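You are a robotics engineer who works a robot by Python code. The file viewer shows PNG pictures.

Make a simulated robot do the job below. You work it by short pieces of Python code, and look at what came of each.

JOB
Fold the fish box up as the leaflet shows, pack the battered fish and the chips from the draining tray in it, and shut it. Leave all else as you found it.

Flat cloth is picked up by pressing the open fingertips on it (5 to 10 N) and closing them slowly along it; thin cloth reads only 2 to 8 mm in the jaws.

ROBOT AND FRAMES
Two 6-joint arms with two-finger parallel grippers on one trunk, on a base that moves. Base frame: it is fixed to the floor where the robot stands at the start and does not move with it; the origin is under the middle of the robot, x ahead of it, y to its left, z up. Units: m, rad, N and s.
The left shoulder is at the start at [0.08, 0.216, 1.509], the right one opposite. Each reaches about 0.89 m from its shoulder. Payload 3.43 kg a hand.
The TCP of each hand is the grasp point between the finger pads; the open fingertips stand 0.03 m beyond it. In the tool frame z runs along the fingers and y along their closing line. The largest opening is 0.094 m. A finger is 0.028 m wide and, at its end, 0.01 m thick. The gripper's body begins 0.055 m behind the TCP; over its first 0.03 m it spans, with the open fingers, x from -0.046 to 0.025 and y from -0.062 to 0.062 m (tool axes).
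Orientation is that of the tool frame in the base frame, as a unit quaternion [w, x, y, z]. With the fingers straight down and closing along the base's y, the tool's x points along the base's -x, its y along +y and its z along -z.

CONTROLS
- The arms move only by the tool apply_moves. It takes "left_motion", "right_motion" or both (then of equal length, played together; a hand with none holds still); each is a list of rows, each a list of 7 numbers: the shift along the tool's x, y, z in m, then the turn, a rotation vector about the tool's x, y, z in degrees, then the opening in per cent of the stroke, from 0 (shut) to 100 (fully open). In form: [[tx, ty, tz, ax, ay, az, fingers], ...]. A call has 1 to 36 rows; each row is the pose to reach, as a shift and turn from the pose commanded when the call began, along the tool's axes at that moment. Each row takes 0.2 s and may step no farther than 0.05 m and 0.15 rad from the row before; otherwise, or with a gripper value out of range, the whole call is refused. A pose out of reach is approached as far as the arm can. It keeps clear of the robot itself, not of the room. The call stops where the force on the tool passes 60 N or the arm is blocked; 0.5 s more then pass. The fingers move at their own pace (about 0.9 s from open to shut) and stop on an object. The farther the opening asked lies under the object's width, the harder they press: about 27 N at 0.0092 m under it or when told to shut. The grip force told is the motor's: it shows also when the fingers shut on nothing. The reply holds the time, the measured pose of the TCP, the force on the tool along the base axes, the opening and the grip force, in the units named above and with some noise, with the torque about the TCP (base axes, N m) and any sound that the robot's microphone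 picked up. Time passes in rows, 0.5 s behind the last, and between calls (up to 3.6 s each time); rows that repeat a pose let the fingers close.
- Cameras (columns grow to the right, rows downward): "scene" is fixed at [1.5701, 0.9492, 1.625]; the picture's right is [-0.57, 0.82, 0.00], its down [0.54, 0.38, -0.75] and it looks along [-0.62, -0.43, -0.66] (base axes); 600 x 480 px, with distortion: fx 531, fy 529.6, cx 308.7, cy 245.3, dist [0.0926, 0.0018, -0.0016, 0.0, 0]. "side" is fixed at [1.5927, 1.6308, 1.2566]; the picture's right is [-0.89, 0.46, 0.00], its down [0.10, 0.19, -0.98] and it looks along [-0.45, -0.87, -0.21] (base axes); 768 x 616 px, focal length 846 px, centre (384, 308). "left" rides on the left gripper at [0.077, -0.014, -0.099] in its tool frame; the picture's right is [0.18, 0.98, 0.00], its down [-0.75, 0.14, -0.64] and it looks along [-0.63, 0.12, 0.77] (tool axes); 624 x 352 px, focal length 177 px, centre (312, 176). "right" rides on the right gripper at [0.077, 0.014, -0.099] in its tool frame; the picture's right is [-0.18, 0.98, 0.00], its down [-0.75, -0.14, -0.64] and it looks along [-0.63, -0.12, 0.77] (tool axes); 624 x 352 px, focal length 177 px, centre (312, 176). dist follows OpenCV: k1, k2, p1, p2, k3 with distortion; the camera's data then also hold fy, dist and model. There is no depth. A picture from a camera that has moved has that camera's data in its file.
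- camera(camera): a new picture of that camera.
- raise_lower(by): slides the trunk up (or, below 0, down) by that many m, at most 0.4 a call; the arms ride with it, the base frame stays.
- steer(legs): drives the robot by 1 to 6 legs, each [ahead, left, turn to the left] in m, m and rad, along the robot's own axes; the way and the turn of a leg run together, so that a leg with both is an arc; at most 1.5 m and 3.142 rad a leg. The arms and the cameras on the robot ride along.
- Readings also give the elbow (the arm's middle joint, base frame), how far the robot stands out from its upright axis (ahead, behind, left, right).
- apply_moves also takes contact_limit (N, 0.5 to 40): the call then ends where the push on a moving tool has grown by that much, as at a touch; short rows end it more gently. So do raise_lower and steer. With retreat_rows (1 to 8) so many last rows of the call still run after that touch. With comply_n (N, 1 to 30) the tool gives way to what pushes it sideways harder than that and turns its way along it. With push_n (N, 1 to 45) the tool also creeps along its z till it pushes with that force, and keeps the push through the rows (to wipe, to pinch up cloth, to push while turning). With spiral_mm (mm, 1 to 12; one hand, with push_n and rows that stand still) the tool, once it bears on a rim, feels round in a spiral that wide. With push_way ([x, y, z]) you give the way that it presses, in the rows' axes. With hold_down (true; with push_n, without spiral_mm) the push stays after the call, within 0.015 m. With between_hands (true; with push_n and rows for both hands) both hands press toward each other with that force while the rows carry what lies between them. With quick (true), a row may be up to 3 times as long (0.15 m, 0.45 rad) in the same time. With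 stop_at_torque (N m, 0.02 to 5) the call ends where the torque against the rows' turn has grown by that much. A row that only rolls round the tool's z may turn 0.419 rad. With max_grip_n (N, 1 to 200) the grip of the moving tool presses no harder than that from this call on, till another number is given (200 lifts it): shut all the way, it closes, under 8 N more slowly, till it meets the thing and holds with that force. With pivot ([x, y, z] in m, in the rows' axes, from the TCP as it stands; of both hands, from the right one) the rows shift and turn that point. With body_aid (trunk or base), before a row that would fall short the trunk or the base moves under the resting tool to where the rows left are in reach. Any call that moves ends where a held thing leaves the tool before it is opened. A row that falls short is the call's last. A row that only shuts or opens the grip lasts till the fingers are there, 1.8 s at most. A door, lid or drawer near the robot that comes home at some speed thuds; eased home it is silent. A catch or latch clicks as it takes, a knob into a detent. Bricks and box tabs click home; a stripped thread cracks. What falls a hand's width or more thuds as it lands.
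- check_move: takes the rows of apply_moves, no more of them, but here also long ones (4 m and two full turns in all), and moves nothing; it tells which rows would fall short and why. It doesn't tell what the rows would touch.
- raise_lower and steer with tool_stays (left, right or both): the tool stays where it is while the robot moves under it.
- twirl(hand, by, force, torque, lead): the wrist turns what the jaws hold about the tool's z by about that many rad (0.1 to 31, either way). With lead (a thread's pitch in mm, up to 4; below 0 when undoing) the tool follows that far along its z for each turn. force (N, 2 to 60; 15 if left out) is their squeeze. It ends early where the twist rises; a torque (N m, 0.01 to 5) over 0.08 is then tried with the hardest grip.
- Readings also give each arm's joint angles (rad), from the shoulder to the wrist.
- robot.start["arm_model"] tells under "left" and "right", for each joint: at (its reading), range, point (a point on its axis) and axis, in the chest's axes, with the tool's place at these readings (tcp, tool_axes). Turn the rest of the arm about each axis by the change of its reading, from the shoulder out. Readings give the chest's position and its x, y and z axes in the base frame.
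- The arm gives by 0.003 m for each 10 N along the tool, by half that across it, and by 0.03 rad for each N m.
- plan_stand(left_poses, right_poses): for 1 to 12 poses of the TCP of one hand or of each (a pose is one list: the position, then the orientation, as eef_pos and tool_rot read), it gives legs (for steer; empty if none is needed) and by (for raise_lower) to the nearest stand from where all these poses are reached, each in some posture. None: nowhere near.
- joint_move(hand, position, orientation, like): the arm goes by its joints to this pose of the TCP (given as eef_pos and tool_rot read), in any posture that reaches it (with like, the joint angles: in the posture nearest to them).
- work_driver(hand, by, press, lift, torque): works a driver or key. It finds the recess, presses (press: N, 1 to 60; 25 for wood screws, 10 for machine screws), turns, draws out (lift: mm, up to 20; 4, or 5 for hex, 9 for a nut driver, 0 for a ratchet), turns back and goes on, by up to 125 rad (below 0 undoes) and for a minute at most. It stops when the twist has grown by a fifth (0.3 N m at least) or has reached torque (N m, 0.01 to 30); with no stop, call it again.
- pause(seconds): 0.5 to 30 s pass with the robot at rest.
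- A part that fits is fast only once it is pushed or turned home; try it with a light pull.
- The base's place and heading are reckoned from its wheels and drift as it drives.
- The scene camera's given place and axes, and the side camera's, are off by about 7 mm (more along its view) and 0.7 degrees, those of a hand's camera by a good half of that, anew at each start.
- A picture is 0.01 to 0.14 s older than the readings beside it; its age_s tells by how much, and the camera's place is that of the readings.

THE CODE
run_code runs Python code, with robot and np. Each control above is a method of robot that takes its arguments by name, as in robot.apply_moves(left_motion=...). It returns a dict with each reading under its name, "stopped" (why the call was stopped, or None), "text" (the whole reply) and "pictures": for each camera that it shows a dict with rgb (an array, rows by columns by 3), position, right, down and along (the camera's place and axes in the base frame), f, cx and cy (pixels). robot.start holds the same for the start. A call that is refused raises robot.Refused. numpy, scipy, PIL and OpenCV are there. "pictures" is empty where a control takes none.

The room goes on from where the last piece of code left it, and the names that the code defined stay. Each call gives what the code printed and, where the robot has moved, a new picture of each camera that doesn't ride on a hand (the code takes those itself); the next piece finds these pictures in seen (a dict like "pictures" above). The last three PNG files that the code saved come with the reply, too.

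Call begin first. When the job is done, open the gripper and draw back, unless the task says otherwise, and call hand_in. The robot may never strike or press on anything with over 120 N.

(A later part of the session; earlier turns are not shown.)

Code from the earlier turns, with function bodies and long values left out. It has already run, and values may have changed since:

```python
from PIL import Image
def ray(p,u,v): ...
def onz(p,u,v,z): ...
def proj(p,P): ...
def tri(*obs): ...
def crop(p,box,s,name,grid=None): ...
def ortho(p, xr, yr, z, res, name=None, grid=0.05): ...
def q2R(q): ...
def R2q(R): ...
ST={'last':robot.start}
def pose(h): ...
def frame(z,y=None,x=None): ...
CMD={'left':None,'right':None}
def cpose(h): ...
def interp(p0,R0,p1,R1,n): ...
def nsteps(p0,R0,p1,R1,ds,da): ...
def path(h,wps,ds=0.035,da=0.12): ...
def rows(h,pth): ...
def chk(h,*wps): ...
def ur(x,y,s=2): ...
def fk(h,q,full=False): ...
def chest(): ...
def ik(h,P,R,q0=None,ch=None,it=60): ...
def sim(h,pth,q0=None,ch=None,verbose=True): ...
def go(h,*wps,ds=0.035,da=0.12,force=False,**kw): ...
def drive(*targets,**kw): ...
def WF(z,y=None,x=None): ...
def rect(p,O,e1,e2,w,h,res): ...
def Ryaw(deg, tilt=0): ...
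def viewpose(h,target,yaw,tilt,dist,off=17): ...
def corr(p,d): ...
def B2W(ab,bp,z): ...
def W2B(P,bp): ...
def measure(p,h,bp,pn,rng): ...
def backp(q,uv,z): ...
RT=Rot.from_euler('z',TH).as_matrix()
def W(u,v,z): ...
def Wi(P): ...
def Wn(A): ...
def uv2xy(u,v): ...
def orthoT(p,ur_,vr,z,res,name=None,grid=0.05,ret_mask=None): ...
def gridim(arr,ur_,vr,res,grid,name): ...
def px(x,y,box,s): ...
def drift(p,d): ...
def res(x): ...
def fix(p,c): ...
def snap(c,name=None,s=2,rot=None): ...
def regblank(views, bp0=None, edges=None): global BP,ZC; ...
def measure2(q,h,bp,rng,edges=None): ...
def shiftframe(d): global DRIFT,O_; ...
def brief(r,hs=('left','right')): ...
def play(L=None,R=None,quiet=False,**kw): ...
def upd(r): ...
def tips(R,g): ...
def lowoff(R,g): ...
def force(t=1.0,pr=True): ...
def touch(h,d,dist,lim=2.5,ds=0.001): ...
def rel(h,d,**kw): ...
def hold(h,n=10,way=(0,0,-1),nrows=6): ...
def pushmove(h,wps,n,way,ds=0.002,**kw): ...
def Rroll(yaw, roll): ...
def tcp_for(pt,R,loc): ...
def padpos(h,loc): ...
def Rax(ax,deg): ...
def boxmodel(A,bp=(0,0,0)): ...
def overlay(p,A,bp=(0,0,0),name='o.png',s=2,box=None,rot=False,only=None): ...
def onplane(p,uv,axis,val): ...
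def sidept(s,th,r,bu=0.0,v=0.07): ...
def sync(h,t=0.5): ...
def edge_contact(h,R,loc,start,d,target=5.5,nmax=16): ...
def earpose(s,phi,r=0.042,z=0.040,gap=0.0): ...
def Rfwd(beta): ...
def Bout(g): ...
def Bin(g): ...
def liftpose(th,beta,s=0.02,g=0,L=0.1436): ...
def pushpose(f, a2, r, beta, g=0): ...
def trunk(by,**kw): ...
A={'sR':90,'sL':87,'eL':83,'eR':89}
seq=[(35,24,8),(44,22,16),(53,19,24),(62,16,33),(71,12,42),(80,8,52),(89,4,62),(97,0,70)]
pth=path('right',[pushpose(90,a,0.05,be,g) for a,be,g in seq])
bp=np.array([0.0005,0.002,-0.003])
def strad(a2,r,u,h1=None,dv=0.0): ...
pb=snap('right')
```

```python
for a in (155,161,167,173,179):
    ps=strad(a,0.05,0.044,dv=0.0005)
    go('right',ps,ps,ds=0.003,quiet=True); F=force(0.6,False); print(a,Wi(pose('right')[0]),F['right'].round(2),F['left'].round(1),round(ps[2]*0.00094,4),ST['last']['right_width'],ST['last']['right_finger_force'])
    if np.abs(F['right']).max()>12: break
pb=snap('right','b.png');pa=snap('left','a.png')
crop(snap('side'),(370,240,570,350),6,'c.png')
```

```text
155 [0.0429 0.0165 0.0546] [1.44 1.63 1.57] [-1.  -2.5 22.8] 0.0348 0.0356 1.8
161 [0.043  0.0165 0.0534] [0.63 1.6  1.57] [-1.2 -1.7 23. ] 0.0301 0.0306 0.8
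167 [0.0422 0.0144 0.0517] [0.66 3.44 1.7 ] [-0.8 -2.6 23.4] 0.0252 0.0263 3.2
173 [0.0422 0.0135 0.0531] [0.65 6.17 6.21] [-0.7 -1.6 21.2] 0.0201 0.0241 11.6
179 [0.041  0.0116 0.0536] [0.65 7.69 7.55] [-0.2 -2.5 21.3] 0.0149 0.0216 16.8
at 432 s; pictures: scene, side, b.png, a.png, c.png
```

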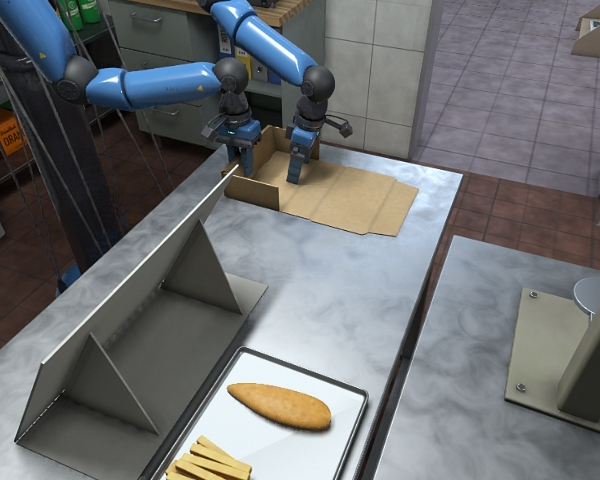

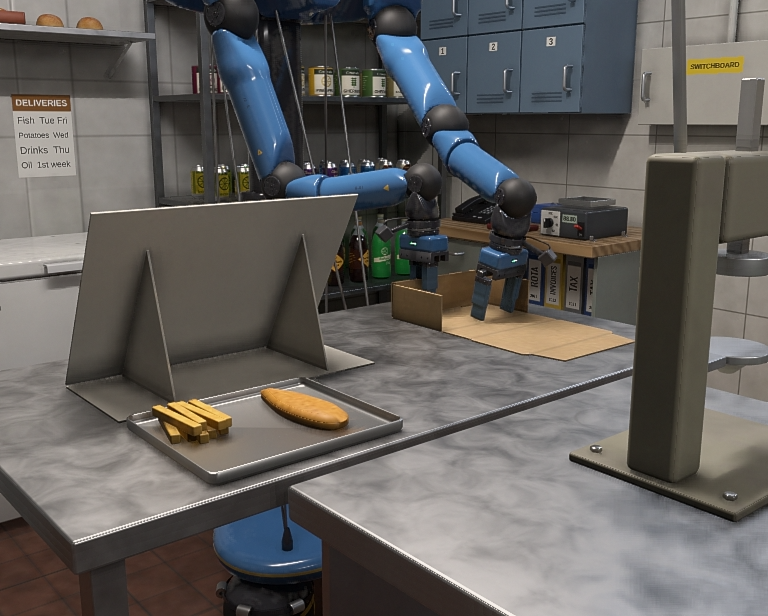

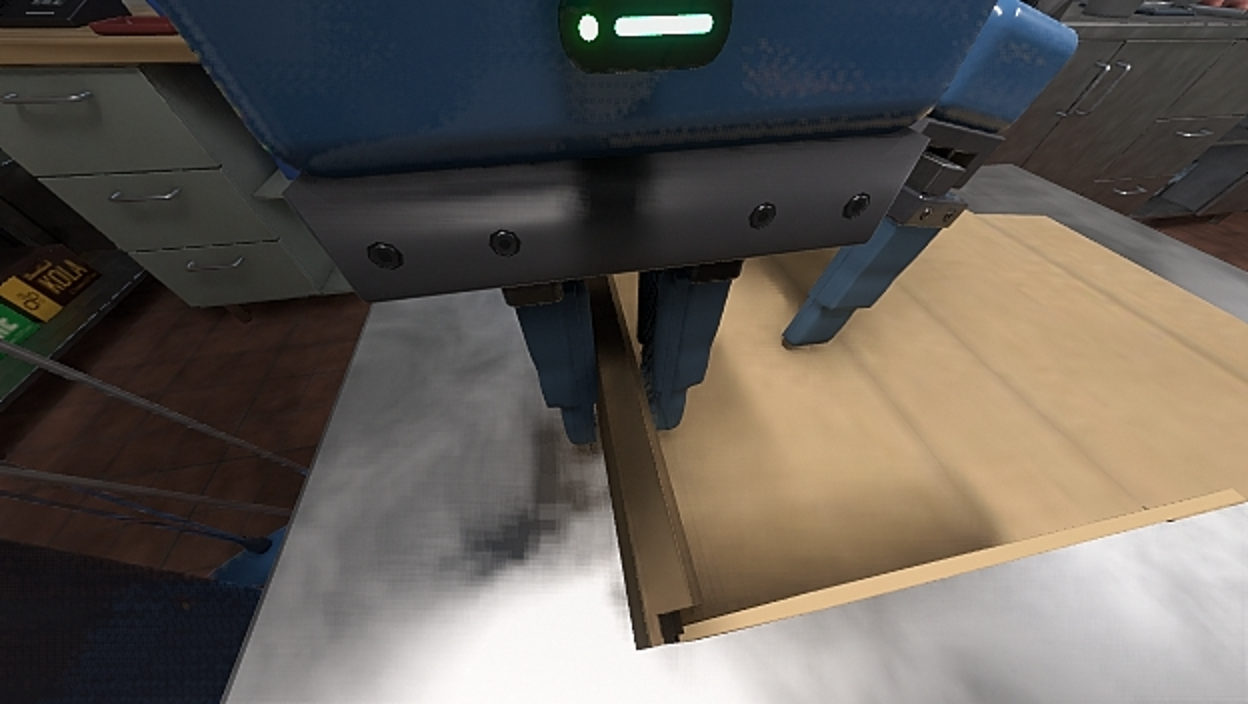

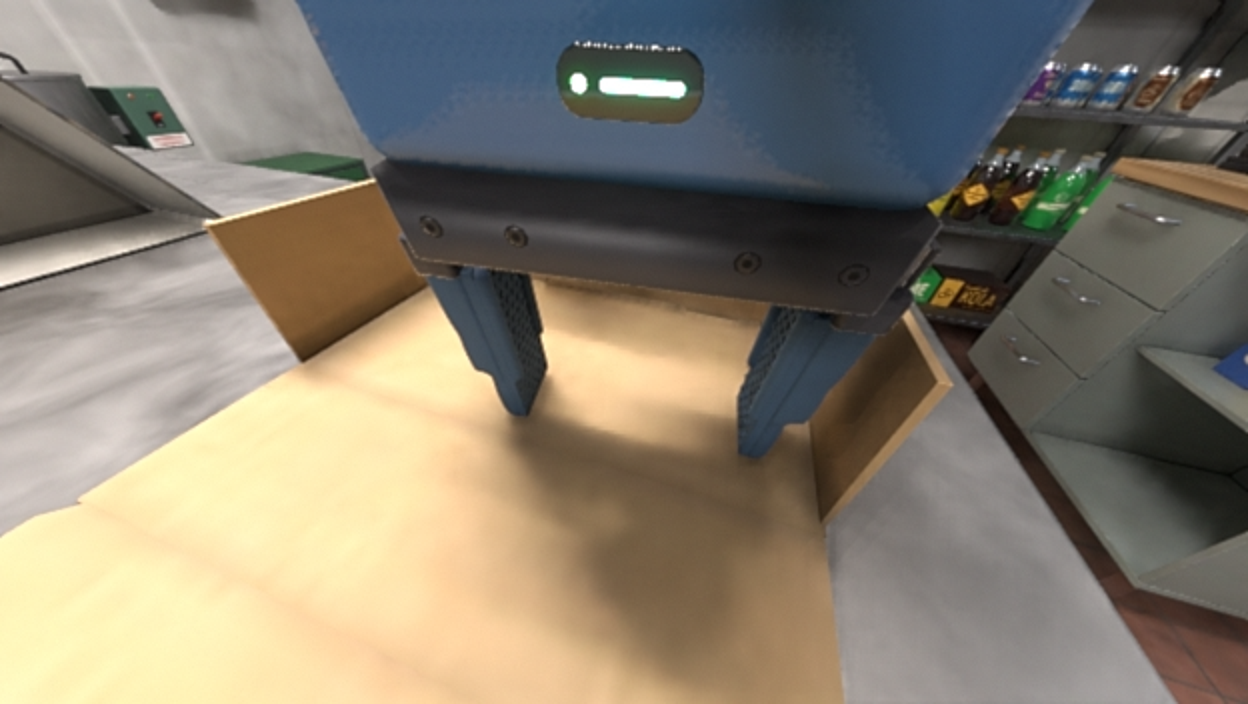

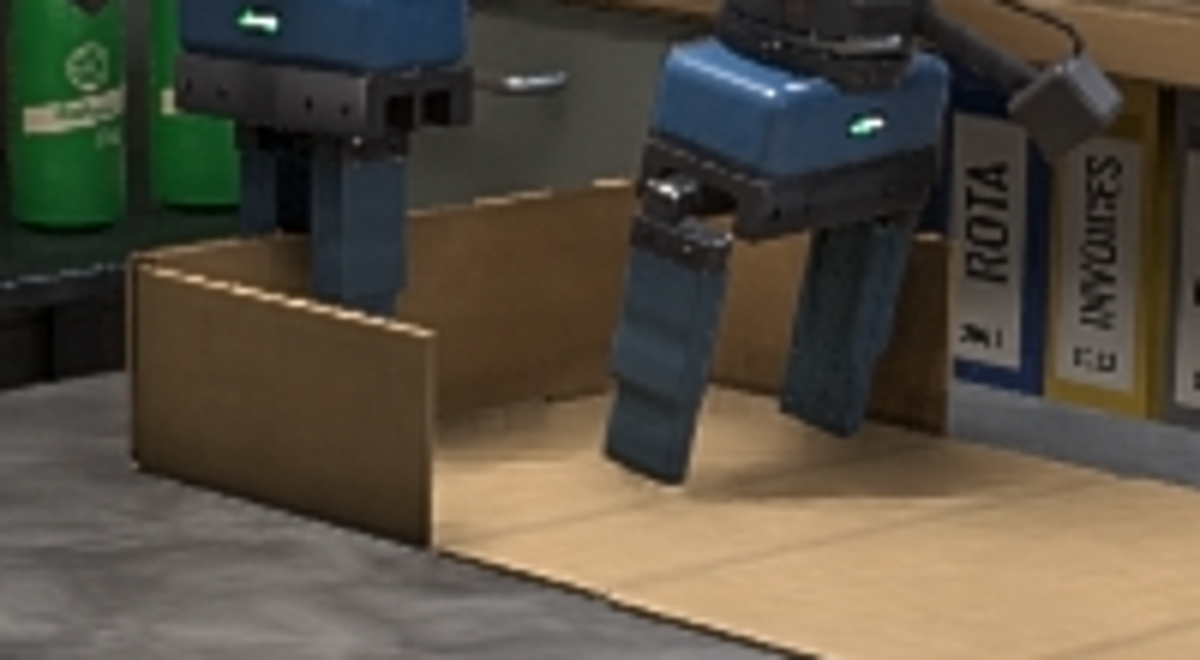

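```python
def st(h='right',t=0.6):
    r=upd(robot.pause(seconds=t)); F={k:RT.T@np.array(r[k+'_mean force']) for k in('left','right')}
    ex=[l for l in r['text'].split('\n') if not l.startswith(('clock','left_','right_','trunk travel','robot x','stands out','chest ','left joints allow','right joints allow'))]
    print(h,Wi(pose(h)[0]),F[h].round(1),'other',F['left' if h=='right' else 'right'].round(1),r[h+'_width'],r[h+'_finger_force'],ex); return F[h]
for k in range(3):
    rel('right',(0,0,0.0012),quiet=True); F=st()
    if ST['last']['right_width']<0.0165 or F[2]<1: break
pb=snap('right','b.png')
```

```text
right [0.041  0.0115 0.0536] [-0.2  8.6  5.1] other [-0.4 -3.3 22.3] 0.0215 16.2 []
right [0.041  0.0114 0.0537] [-2.7  7.7  2.5] other [ 0.8 -3.4 22.3] 0.0215 17.1 []
right [0.0409 0.0112 0.0537] [-3.1  8.4  0.3] other [ 0.5 -4.1 22.6] 0.0211 15.3 []
at 435 s; pictures: scene, side, b.png
```

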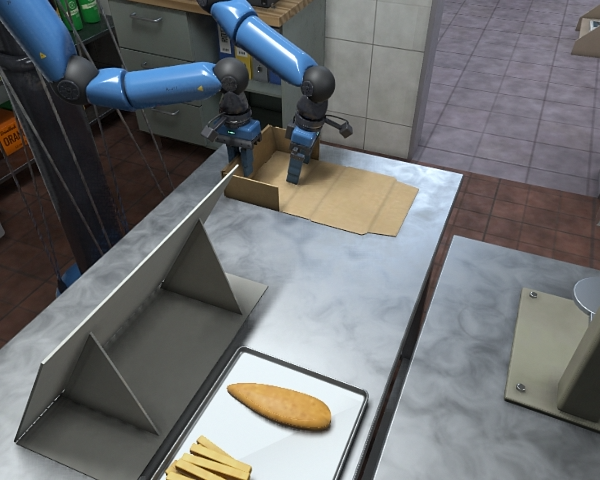

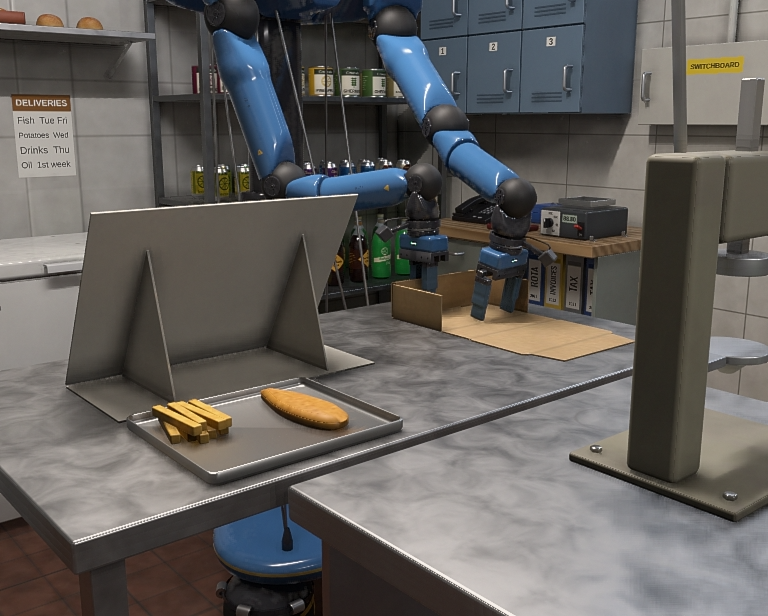

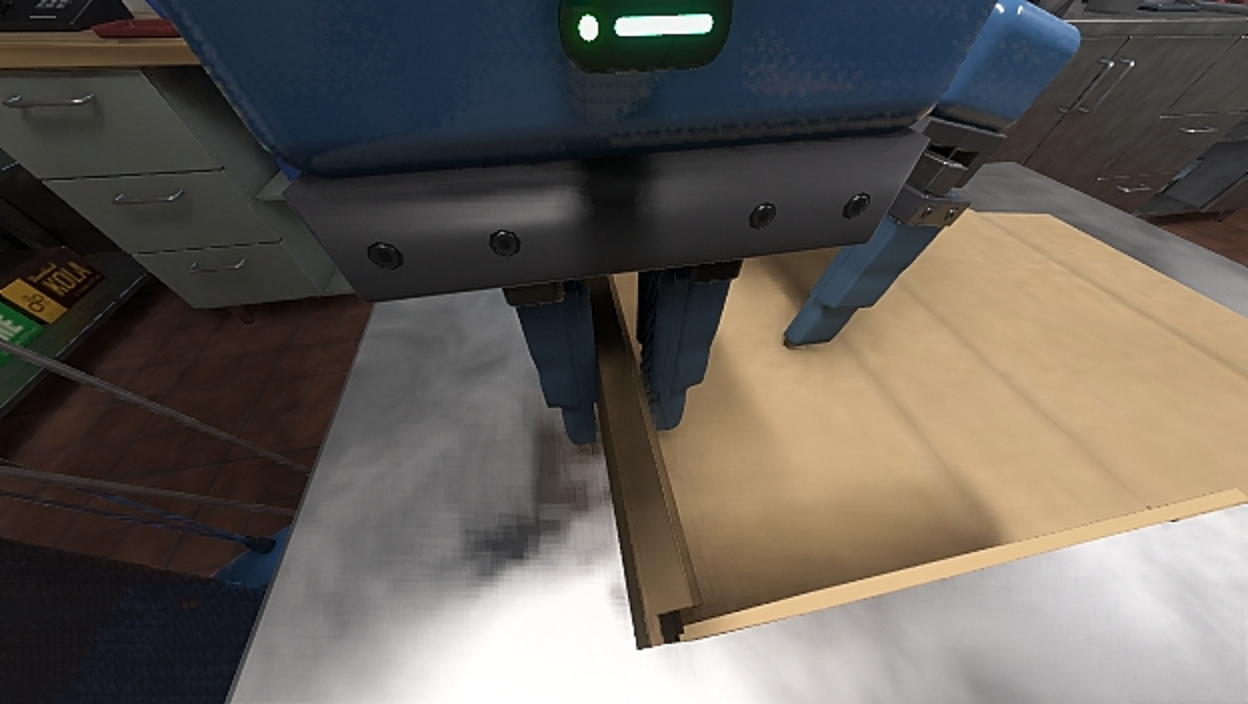

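```python
def stradw(w,zt,beta,vA=None,u=0.043):
    # A's pad touches the front wall's outer top edge; fingertips at height zt
    R=Rfwd(beta); vA=0.0005 if vA is None else vA
    s=(0.072-zt)/np.cos(np.radians(beta))
    return (W(u,vA,0.072)-R@np.array([0,w/2,0.03-s]),R,w/0.094*100)
p,R=cpose('right'); print(Wi(p))
ps=stradw(0.033,0.025,0,vA=0.0); go('right',ps,ps,ps,ds=0.002,quiet=True); st()
ps=stradw(0.038,0.018,-2,vA=-0.0005); go('right',ps,ps,ds=0.002,quiet=True); st()
ps=stradw(0.043,0.012,-3,vA=-0.001); go('right',ps,ps,ds=0.002,quiet=True); st()
pb=snap('right','b.png');pa=snap('left','a.png')
```

```text
[0.044  0.0074 0.0552]
right [0.0426 0.0164 0.0537] [-1.1 -0.6  0.1] other [ 0.1 -1.8 20.9] 0.033 1.2 []
right [0.0418 0.0172 0.0456] [-0.6 -0.1  1.6] other [ 1.1 -3.2 22.8] 0.0382 1.0 []
right [0.041  0.0187 0.0377] [ 0.5 -0.9 -0. ] other [ 0.1 -3.1 22.9] 0.043 1.1 []
at 441 s; pictures: scene, side, b.png, a.png
```

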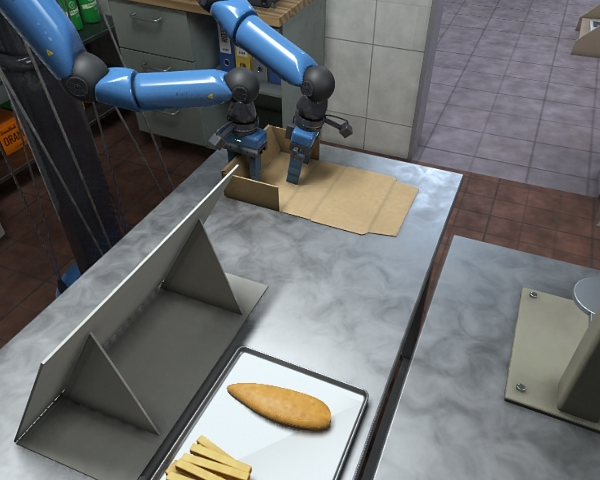

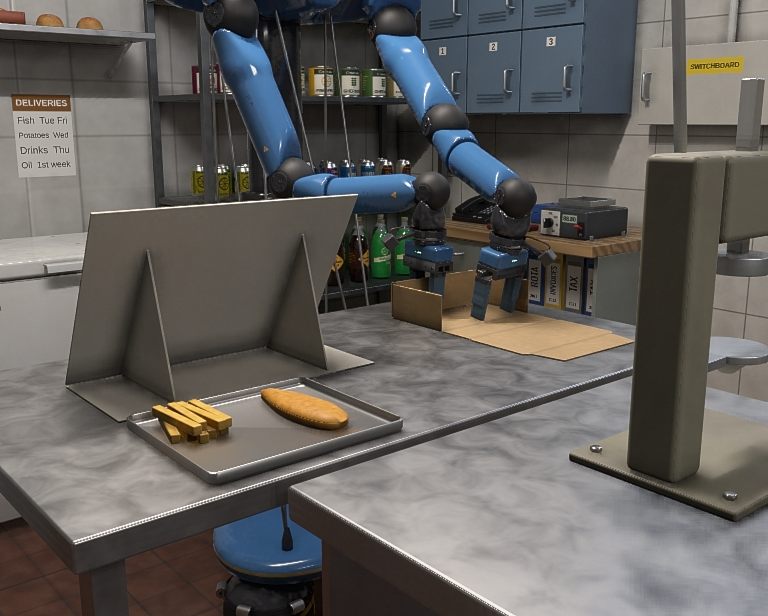

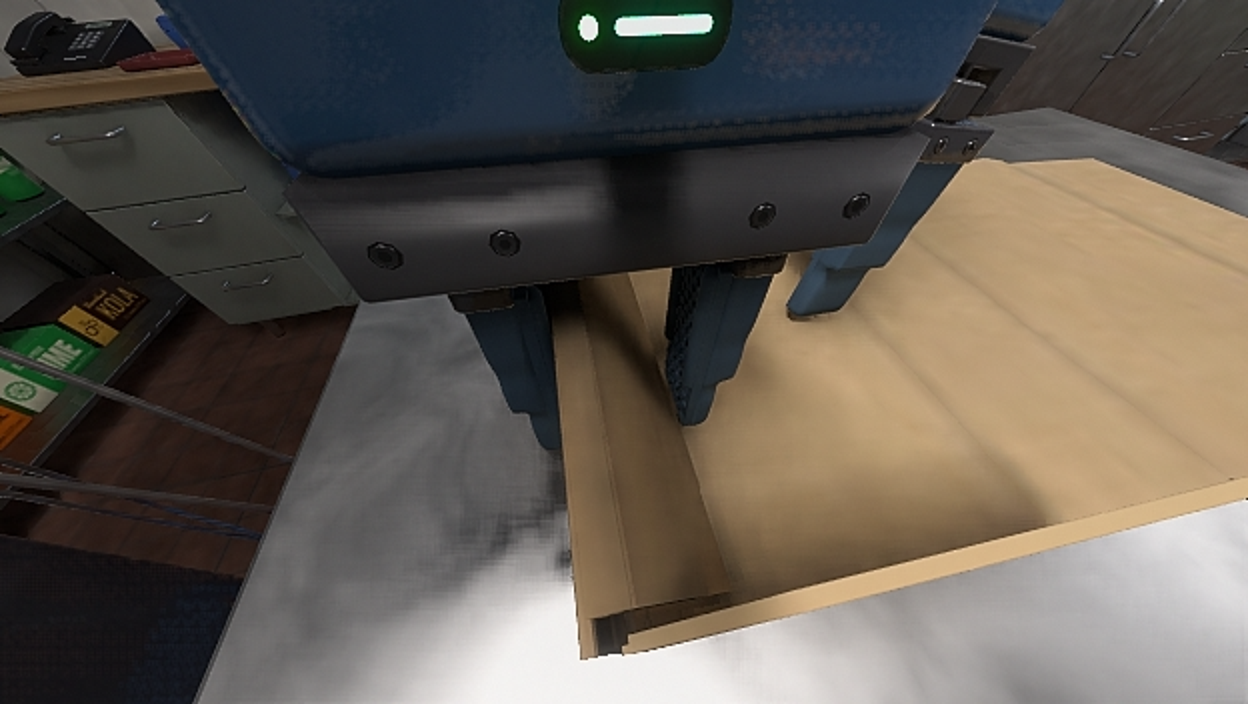

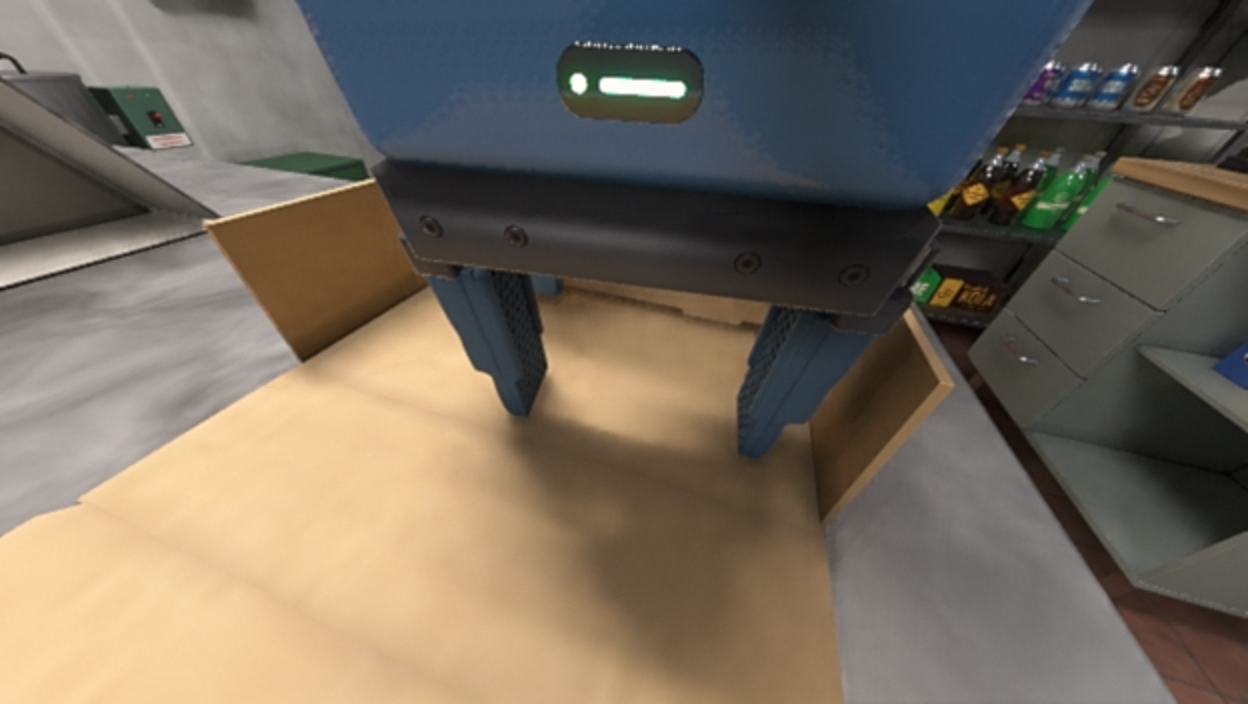

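```python
for w,zt,be,vA in ((0.036,0.0105,-3,-0.0005),(0.030,0.0105,-3,-0.0005),(0.024,0.0115,-2.5,-0.0005),(0.018,0.013,-1.5,-0.0005),(0.012,0.014,-0.5,-0.0005)):
    ps=stradw(w,zt,be,vA); go('right',ps,ps,ps,ds=0.002,quiet=True); F=st()
    if np.abs(F).max()>16: break
pb=snap('right','b.png');pa=snap('left','a.png')
```

```text
right [0.0413 0.0174 0.0373] [-0.3 -0.1 -0.2] other [ 0.6 -3.3 22.7] 0.0361 0.7 []
right [0.0411 0.0149 0.0371] [-0.7  2.3  0.1] other [ 0.7 -3.7 23.9] 0.0313 4.4 []
right [0.0408 0.0145 0.0379] [-1.   5.2  0.1] other [ 0.6 -3.8 22.3] 0.0263 6.6 []
right [0.0415 0.0104 0.0398] [-1.4  5.4 -1.4] other [ 0.5 -4.4 22.6] 0.0208 7.7 []
right [0.0405 0.0078 0.04  ] [-0.6  7.1 -3.1] other [-1.  -5.2 23.2] 0.0157 11.0 []
at 450 s; pictures: scene, side, b.png, a.png
```

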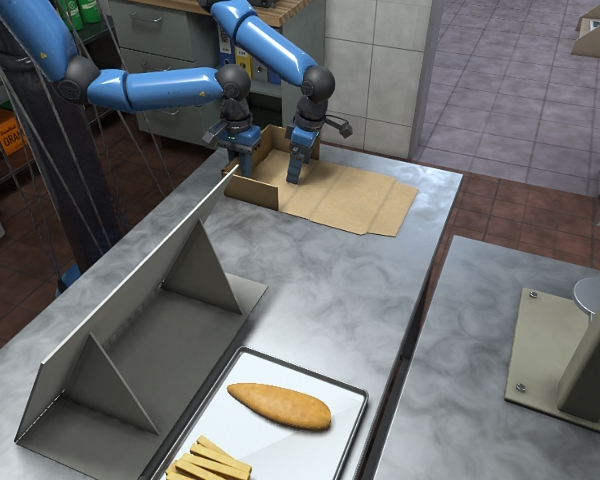

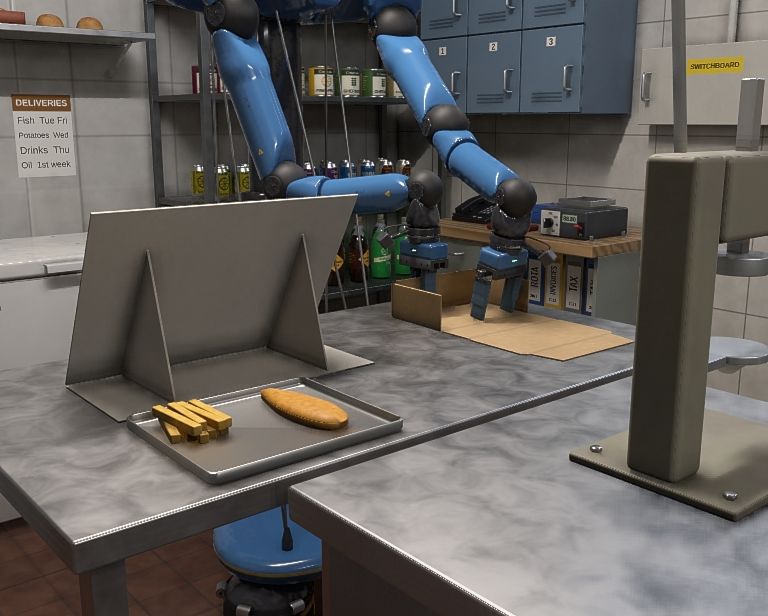

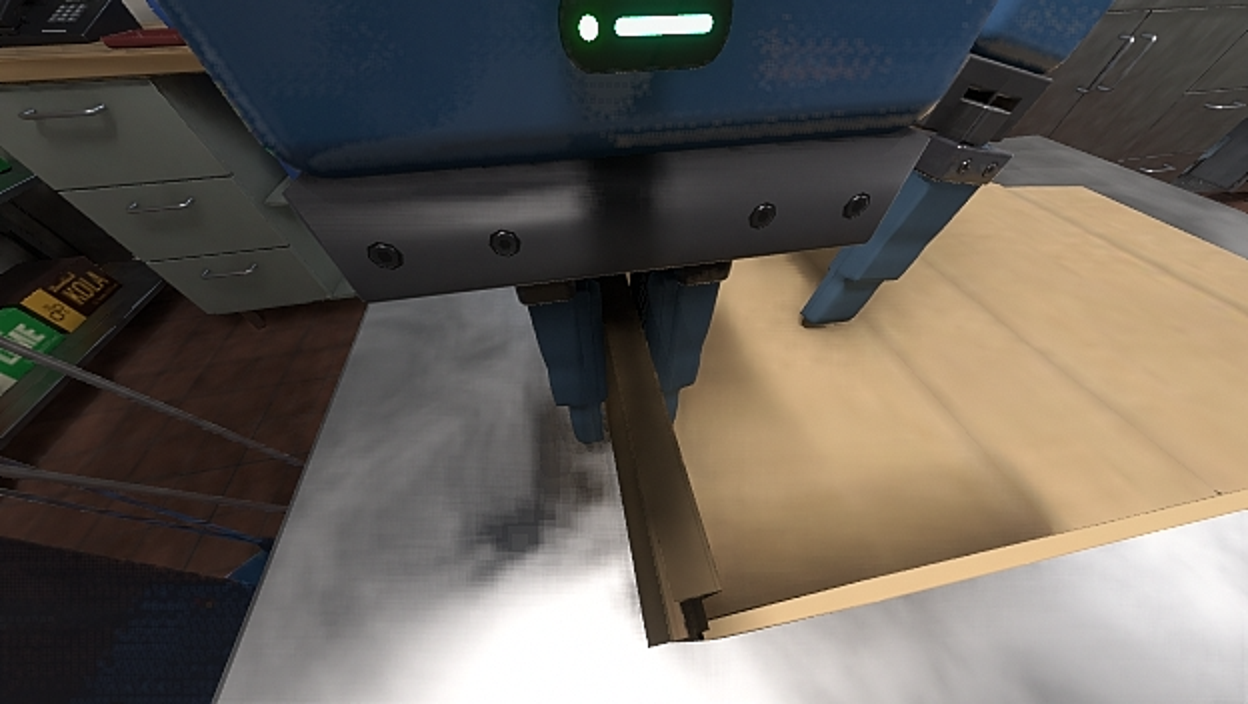

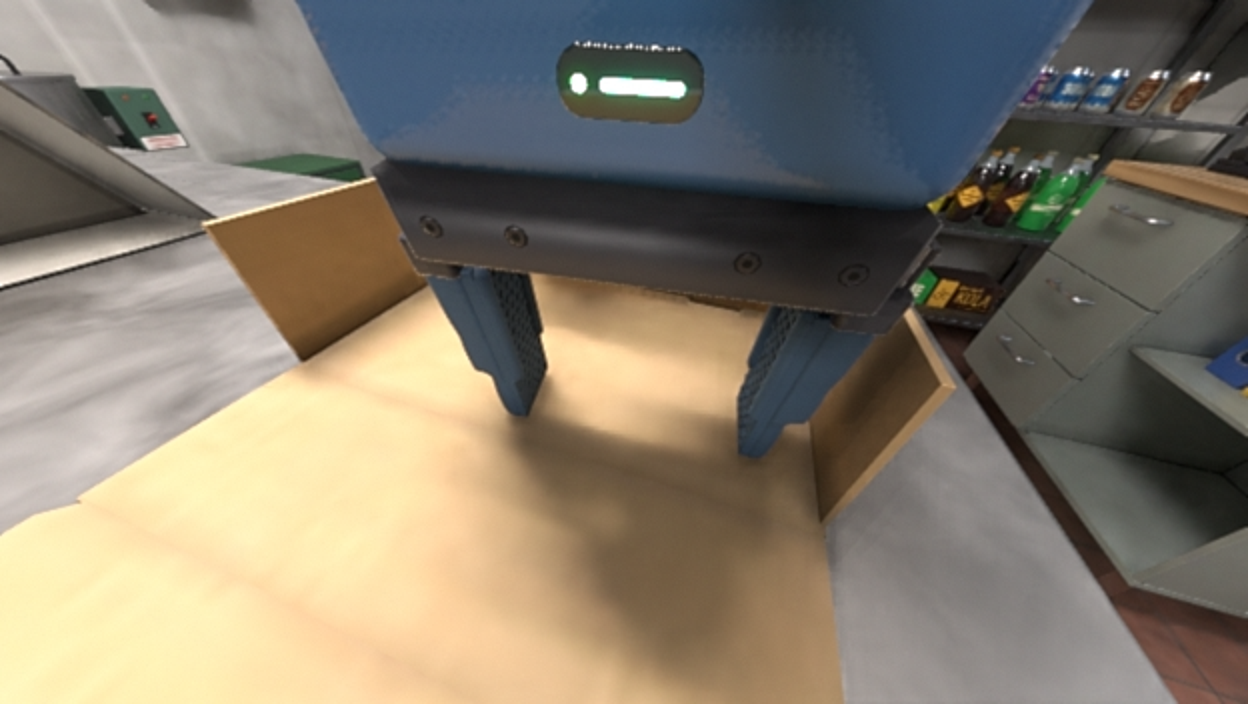

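```python
p,R=cpose('right')
go('right',*[(p+RT@np.array([0,-0.0005,-0.0003]),R,7.5)]*4,quiet=True); F=st()
go('right',*[(p+RT@np.array([0,-0.0003,-0.001]),R,3.0)]*4,quiet=True); F=st()
pb=snap('right','b.png');pa=snap('left','a.png')
```

```text
right [0.041  0.0077 0.04  ] [-1.3  8.2 -3.5] other [-1.5 -5.5 23.1] 0.0137 16.3 []
right [0.0403 0.0061 0.0386] [-2.2  5.7 -2.7] other [-0.9 -4.9 22.4] 0.0129 27.1 []
at 454 s; pictures: scene, side, b.png, a.png
```

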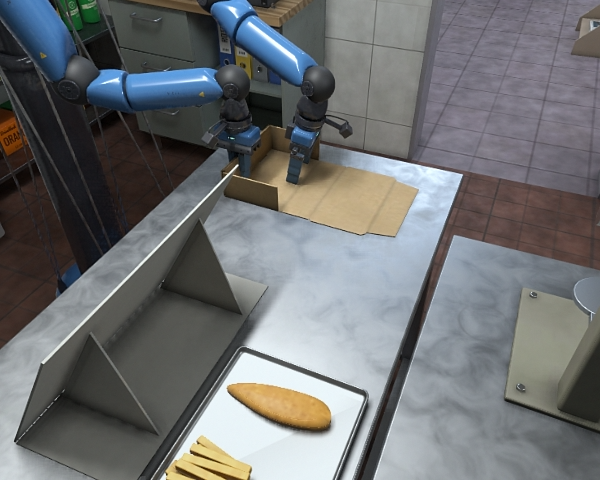

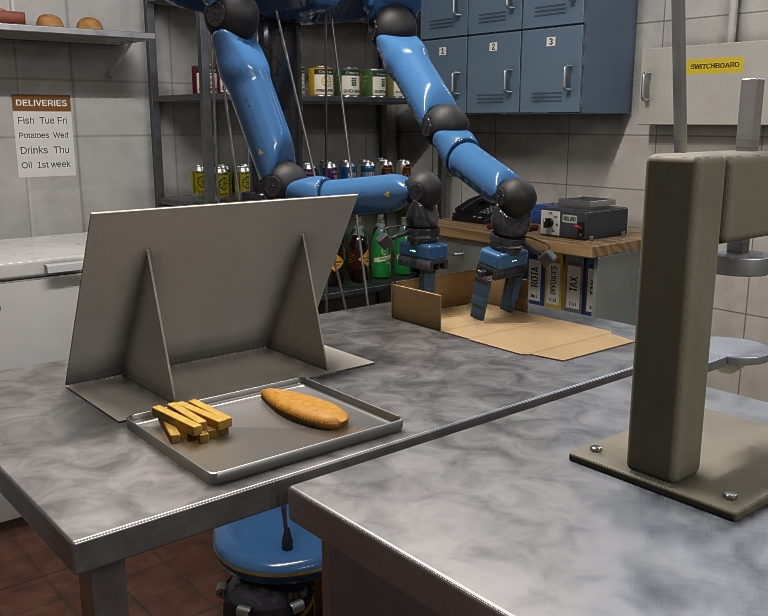

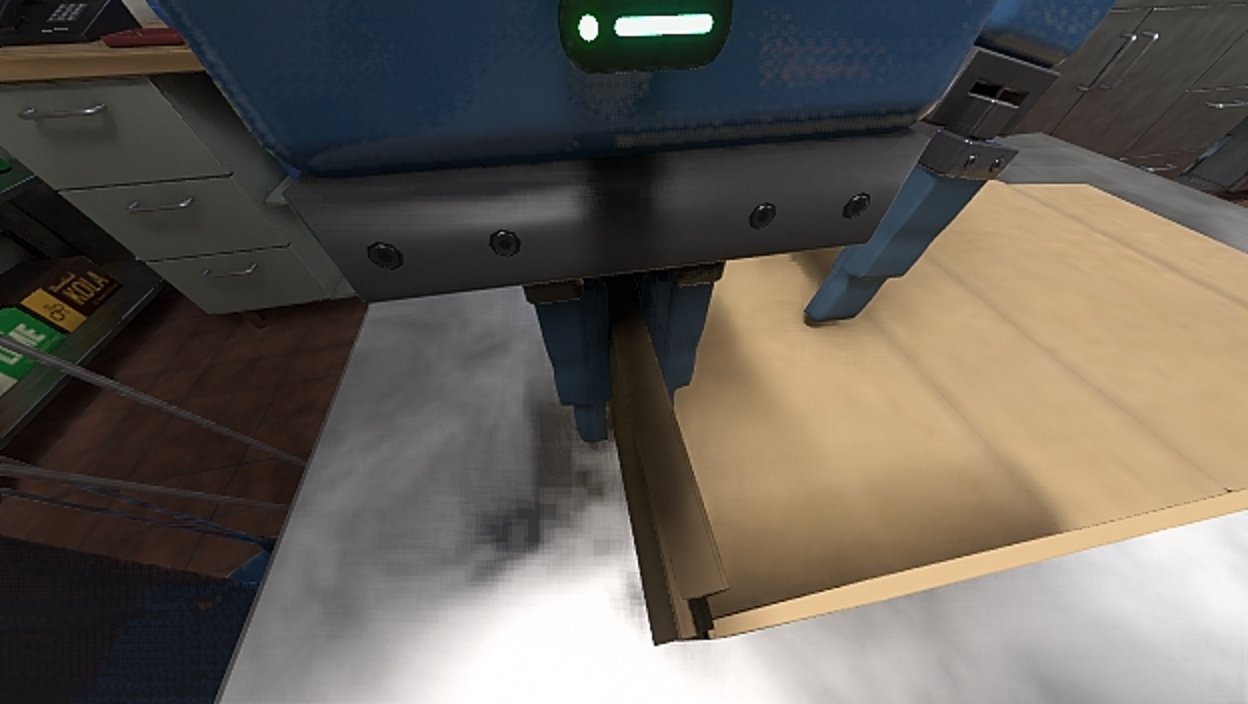

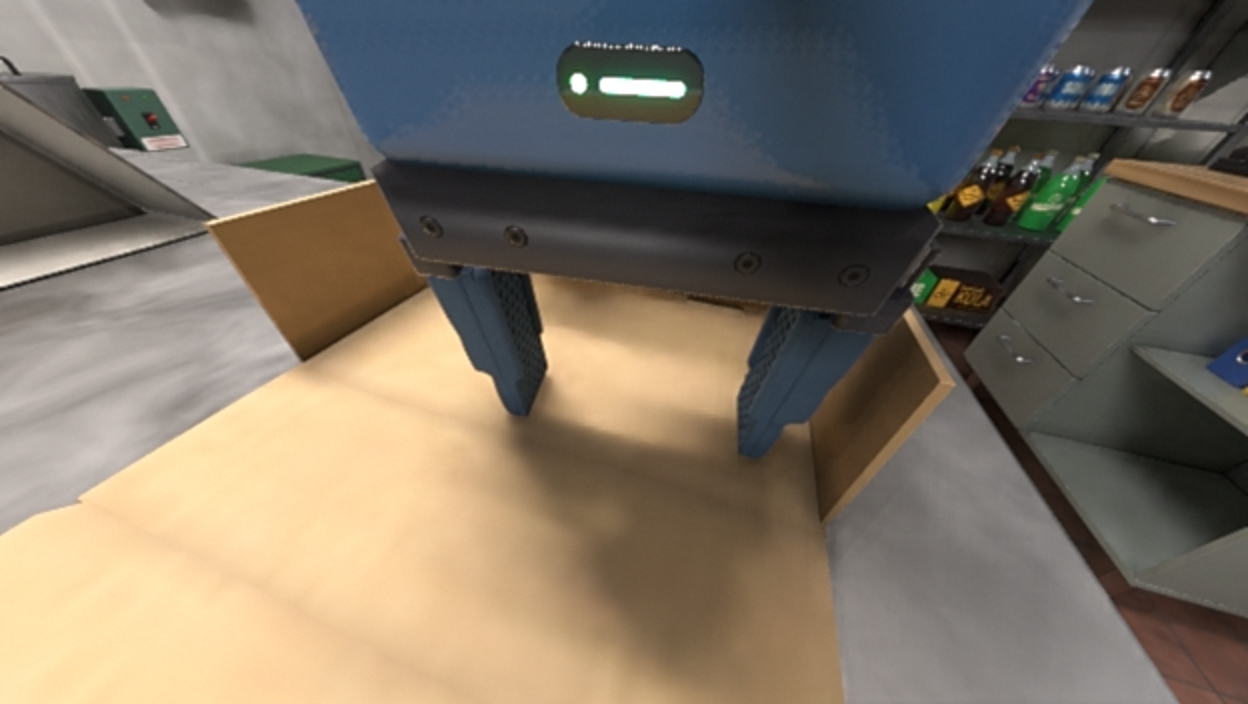

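```python
p,R=cpose('right')
go('right',*[(p+RT@np.array([0,0.001,-0.003]),R,3.0)]*2,ds=0.001,quiet=True); F=st()
CMD['left']=None
rel('left',(0,0,0.012),ds=0.003,quiet=True); sync('left')
go('left',(W(-0.04,0.115,0.05),Ryaw(-172,24),90),ds=0.01,quiet=True); st()
pa=snap('left','a.png');pb=snap('right','b.png')
Image.fromarray(rect(pa,W(0,0.014,0.02),W(-1,0,0)-W(0,0,0),np.array([0,0,-1.]),0.25,0.07,0.0002)).save('c.png')
```

```text
right [0.0403 0.0062 0.0386] [-0.9  2.5  3.1] other [-1.1 -3.3 20.7] 0.0129 27.1 []
left sim worst 0.0261 margins [1.61 1.17 0.08 2.71 0.51 0.22] bad [0, 1] 2 of 2 q [-0.25  1.    0.    0.11  0.15 -1.5  -2.78]
Traceback (most recent call last):
  File "code54", line 6, in <module>
    go('left',(W(-0.04,0.115,0.05),Ryaw(-172,24),90),ds=0.01,quiet=True); st()
    ~~^^^^^^^^^^^^^^^^^^^^^^^^^^^^^^^^^^^^^^^^^^^^^^^^^^^^^^^^^^^^^^^^^^
  File "code10", line 11, in go
    if not sim(h,pth,verbose=False) and not force: raise RuntimeError('path not reachable')
                                                   ^^^^^^^^^^^^^^^^^^^^^^^^^^^^^^^^^^^^^^^^
RuntimeError: path not reachable
at 457 s; pictures: scene, side
```

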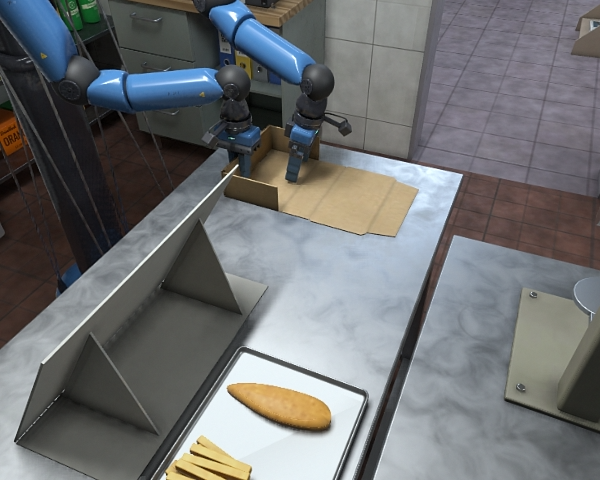

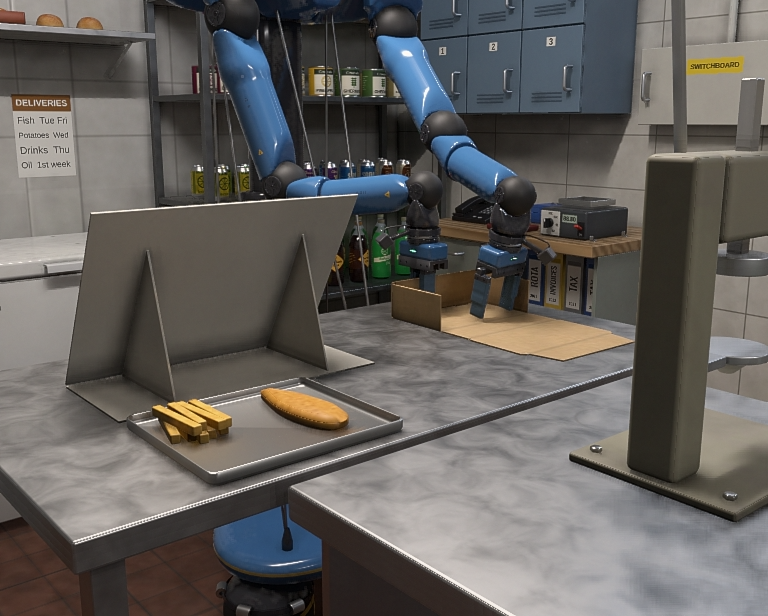

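```python
go('left',(W(-0.06,0.10,0.085),Ryaw(-165,12),90),ds=0.01,quiet=True); st()
pa=snap('left','a.png');pb=snap('right','b.png')
Image.fromarray(rect(pa,W(0,0.014,0.02),W(-1,0,0)-W(0,0,0),np.array([0,0,-1.]),0.25,0.07,0.0002)).save('c.png')
```

```text
right [0.0404 0.0066 0.0386] [ 0.1 -2.   6.3] other [-0.3  0.1  0. ] 0.0129 26.7 []
at 460 s; pictures: scene, side, a.png, b.png, c.png
```

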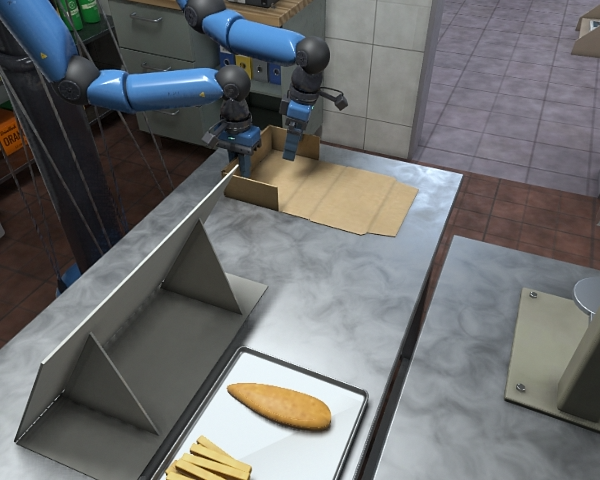

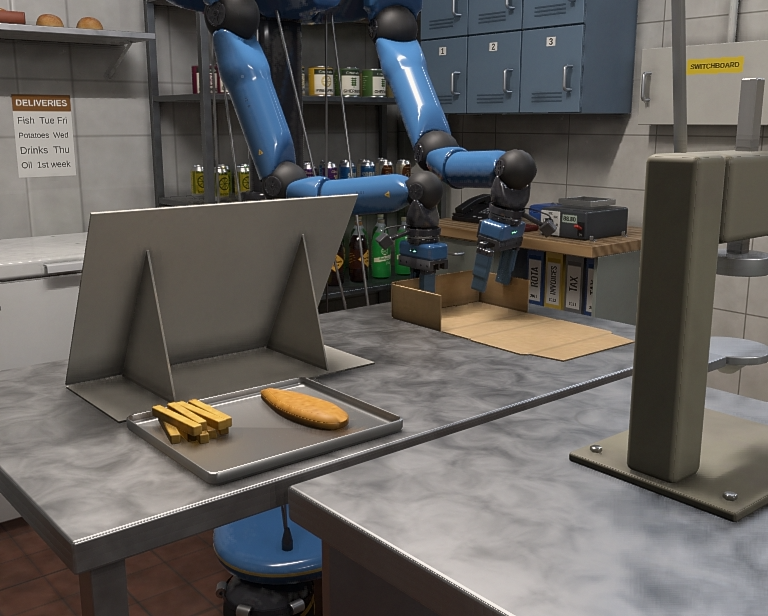

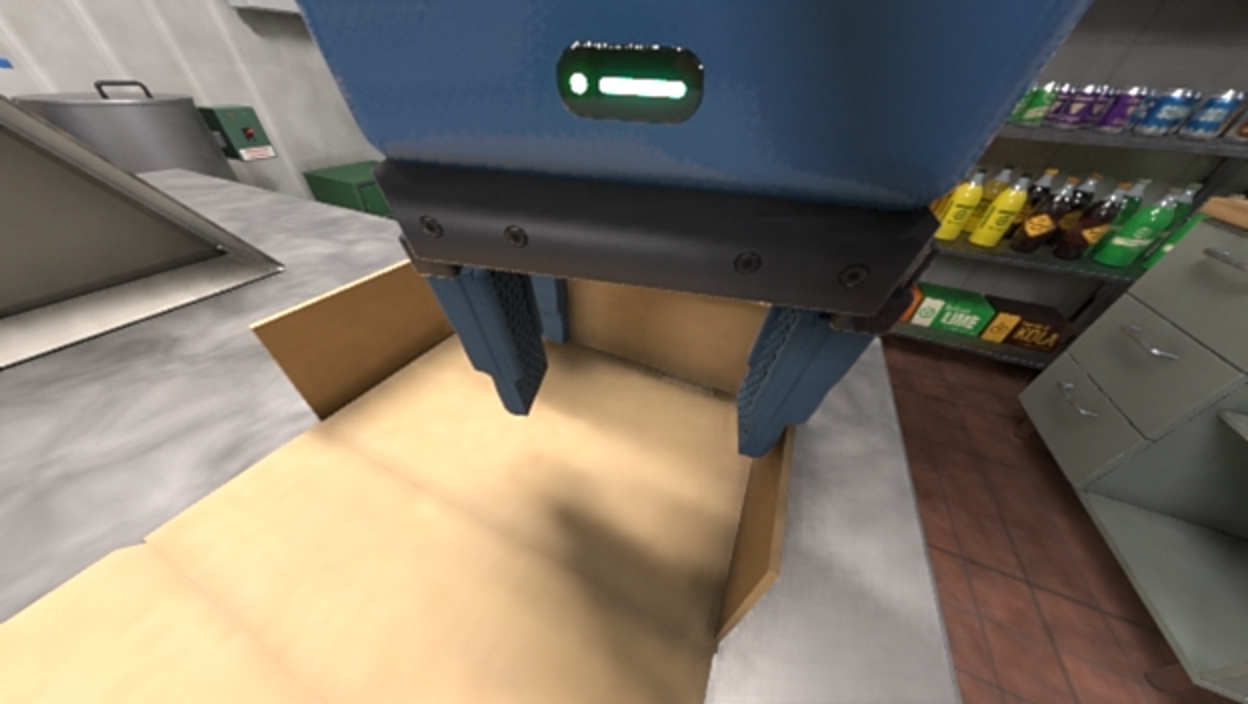

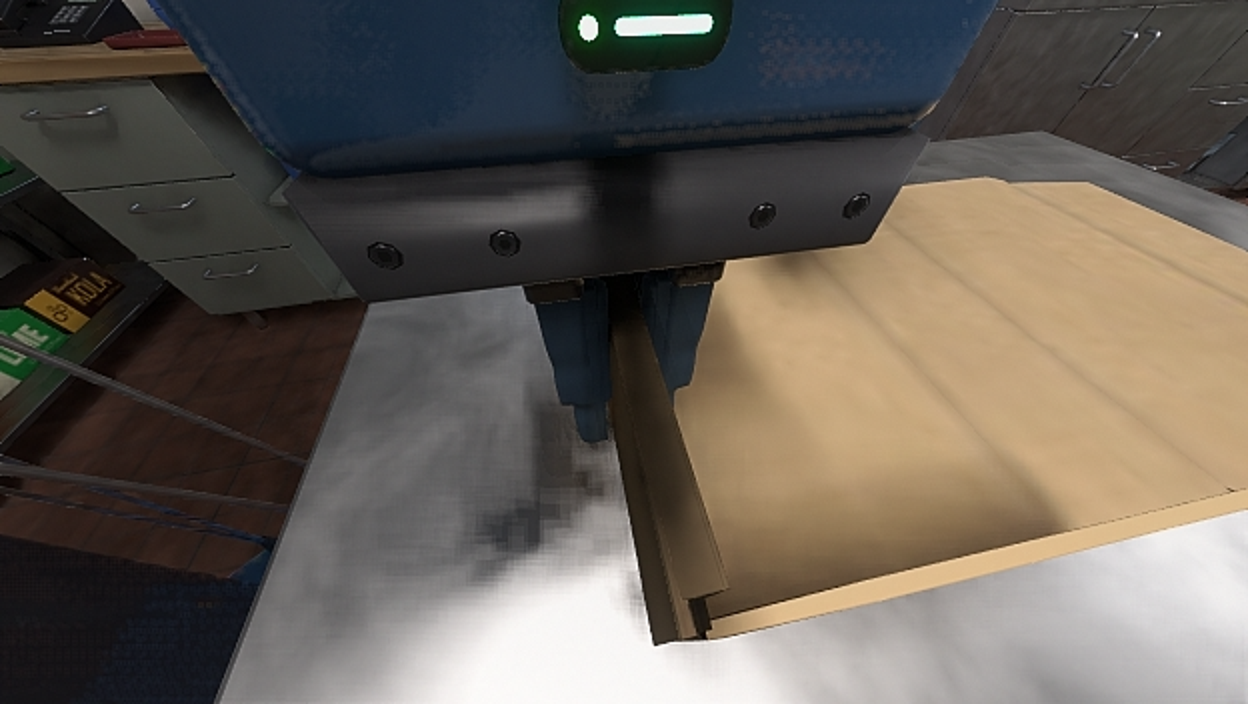

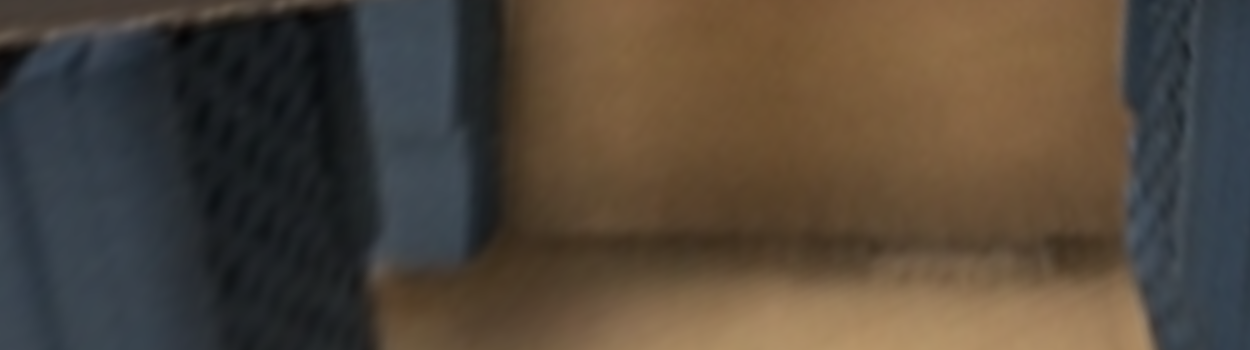

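```python
LP_=Ryaw(-90,10)
go('left',(W(-0.08,0.09,0.125),Ryaw(-150,10),0),(W(-0.085,0.05,0.125),LP_,0),(W(-0.078,0.010,0.122),LP_,0),quiet=True); sync('left')
go('left',(W(-0.078,0.010,lowoff(LP_,0)+0.083),LP_,0),ds=0.005,quiet=True)
p,R=cpose('right')
go('right',*[(p,R,9.5)]*4,quiet=True); st()
for k in range(14):
    rel('left',(0,0,-0.0012),quiet=True); F=st('left',0.5)
    if F[2]>14: break
print(lowoff(LP_,0))
pb=snap('right','b.png')
```

```text
right [0.0411 0.005  0.0382] [-0.4  0.3  0.5] other [ 0.2 -0.   0.3] 0.0131 12.5 []
left [-0.0785  0.0105  0.1139] [-0.1  0.   0.1] other [0.1 0.3 0.8] 0.0 21.5 []
left [-0.0782  0.0109  0.113 ] [-0.1  0.1 -0.1] other [0.1 0.4 0.8] 0.0 21.3 []
left [-0.0757  0.0096  0.1109] [ 0.   0.1 -0.1] other [-0.3  0.4  0.8] 0.0 21.6 []
left [-0.0758  0.0098  0.1107] [-0.2 -0.4  0.3] other [-0.2  0.6  1.2] 0.0 21.8 []
left [-0.077  0.01   0.11 ] [-0.1 -0.1  0.2] other [-0.3  0.5  0.8] 0.0 20.7 []
left [-0.0769  0.0103  0.1093] [-0.1 -0.1  0.6] other [0.1 0.6 1. ] 0.0 20.9 []
left [-0.0779  0.0108  0.1077] [-0.1  0.1 -0.4] other [-0.   0.2  1. ] 0.0 21.0 []
left [-0.0777  0.0102  0.106 ] [ 0.2 -0.  -0.1] other [0.2 0.1 1.1] 0.0 21.0 []
left [-0.0771  0.0086  0.1049] [ 0.1 -0.1  2.1] other [0.2 0.4 0.5] 0.0 21.1 []
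left [-0.0772  0.0087  0.1047] [ 0.3 -0.7  5.1] other [-0.9  1.3  0.3] 0.0 21.6 []
left [-0.0772  0.0087  0.1046] [ 0.3 -0.4  7.9] other [-1.   1.7  0.1] 0.0 21.2 []
left [-0.0771  0.0087  0.1045] [-0.  -1.4  9.9] other [-0.8  1.8 -0.3] 0.0 21.6 []
left [-0.0786  0.0101  0.1058] [ 0.9 -2.9 12.4] other [-1.5  2.7 -0.9] 0.0 21.3 []
left [-0.0785  0.0101  0.1058] [-0.2 -2.1 13.8] other [-0.7  1.9 -0.6] 0.0 21.6 []
0.03197530707770327
at 481 s; pictures: scene, side, b.png
```

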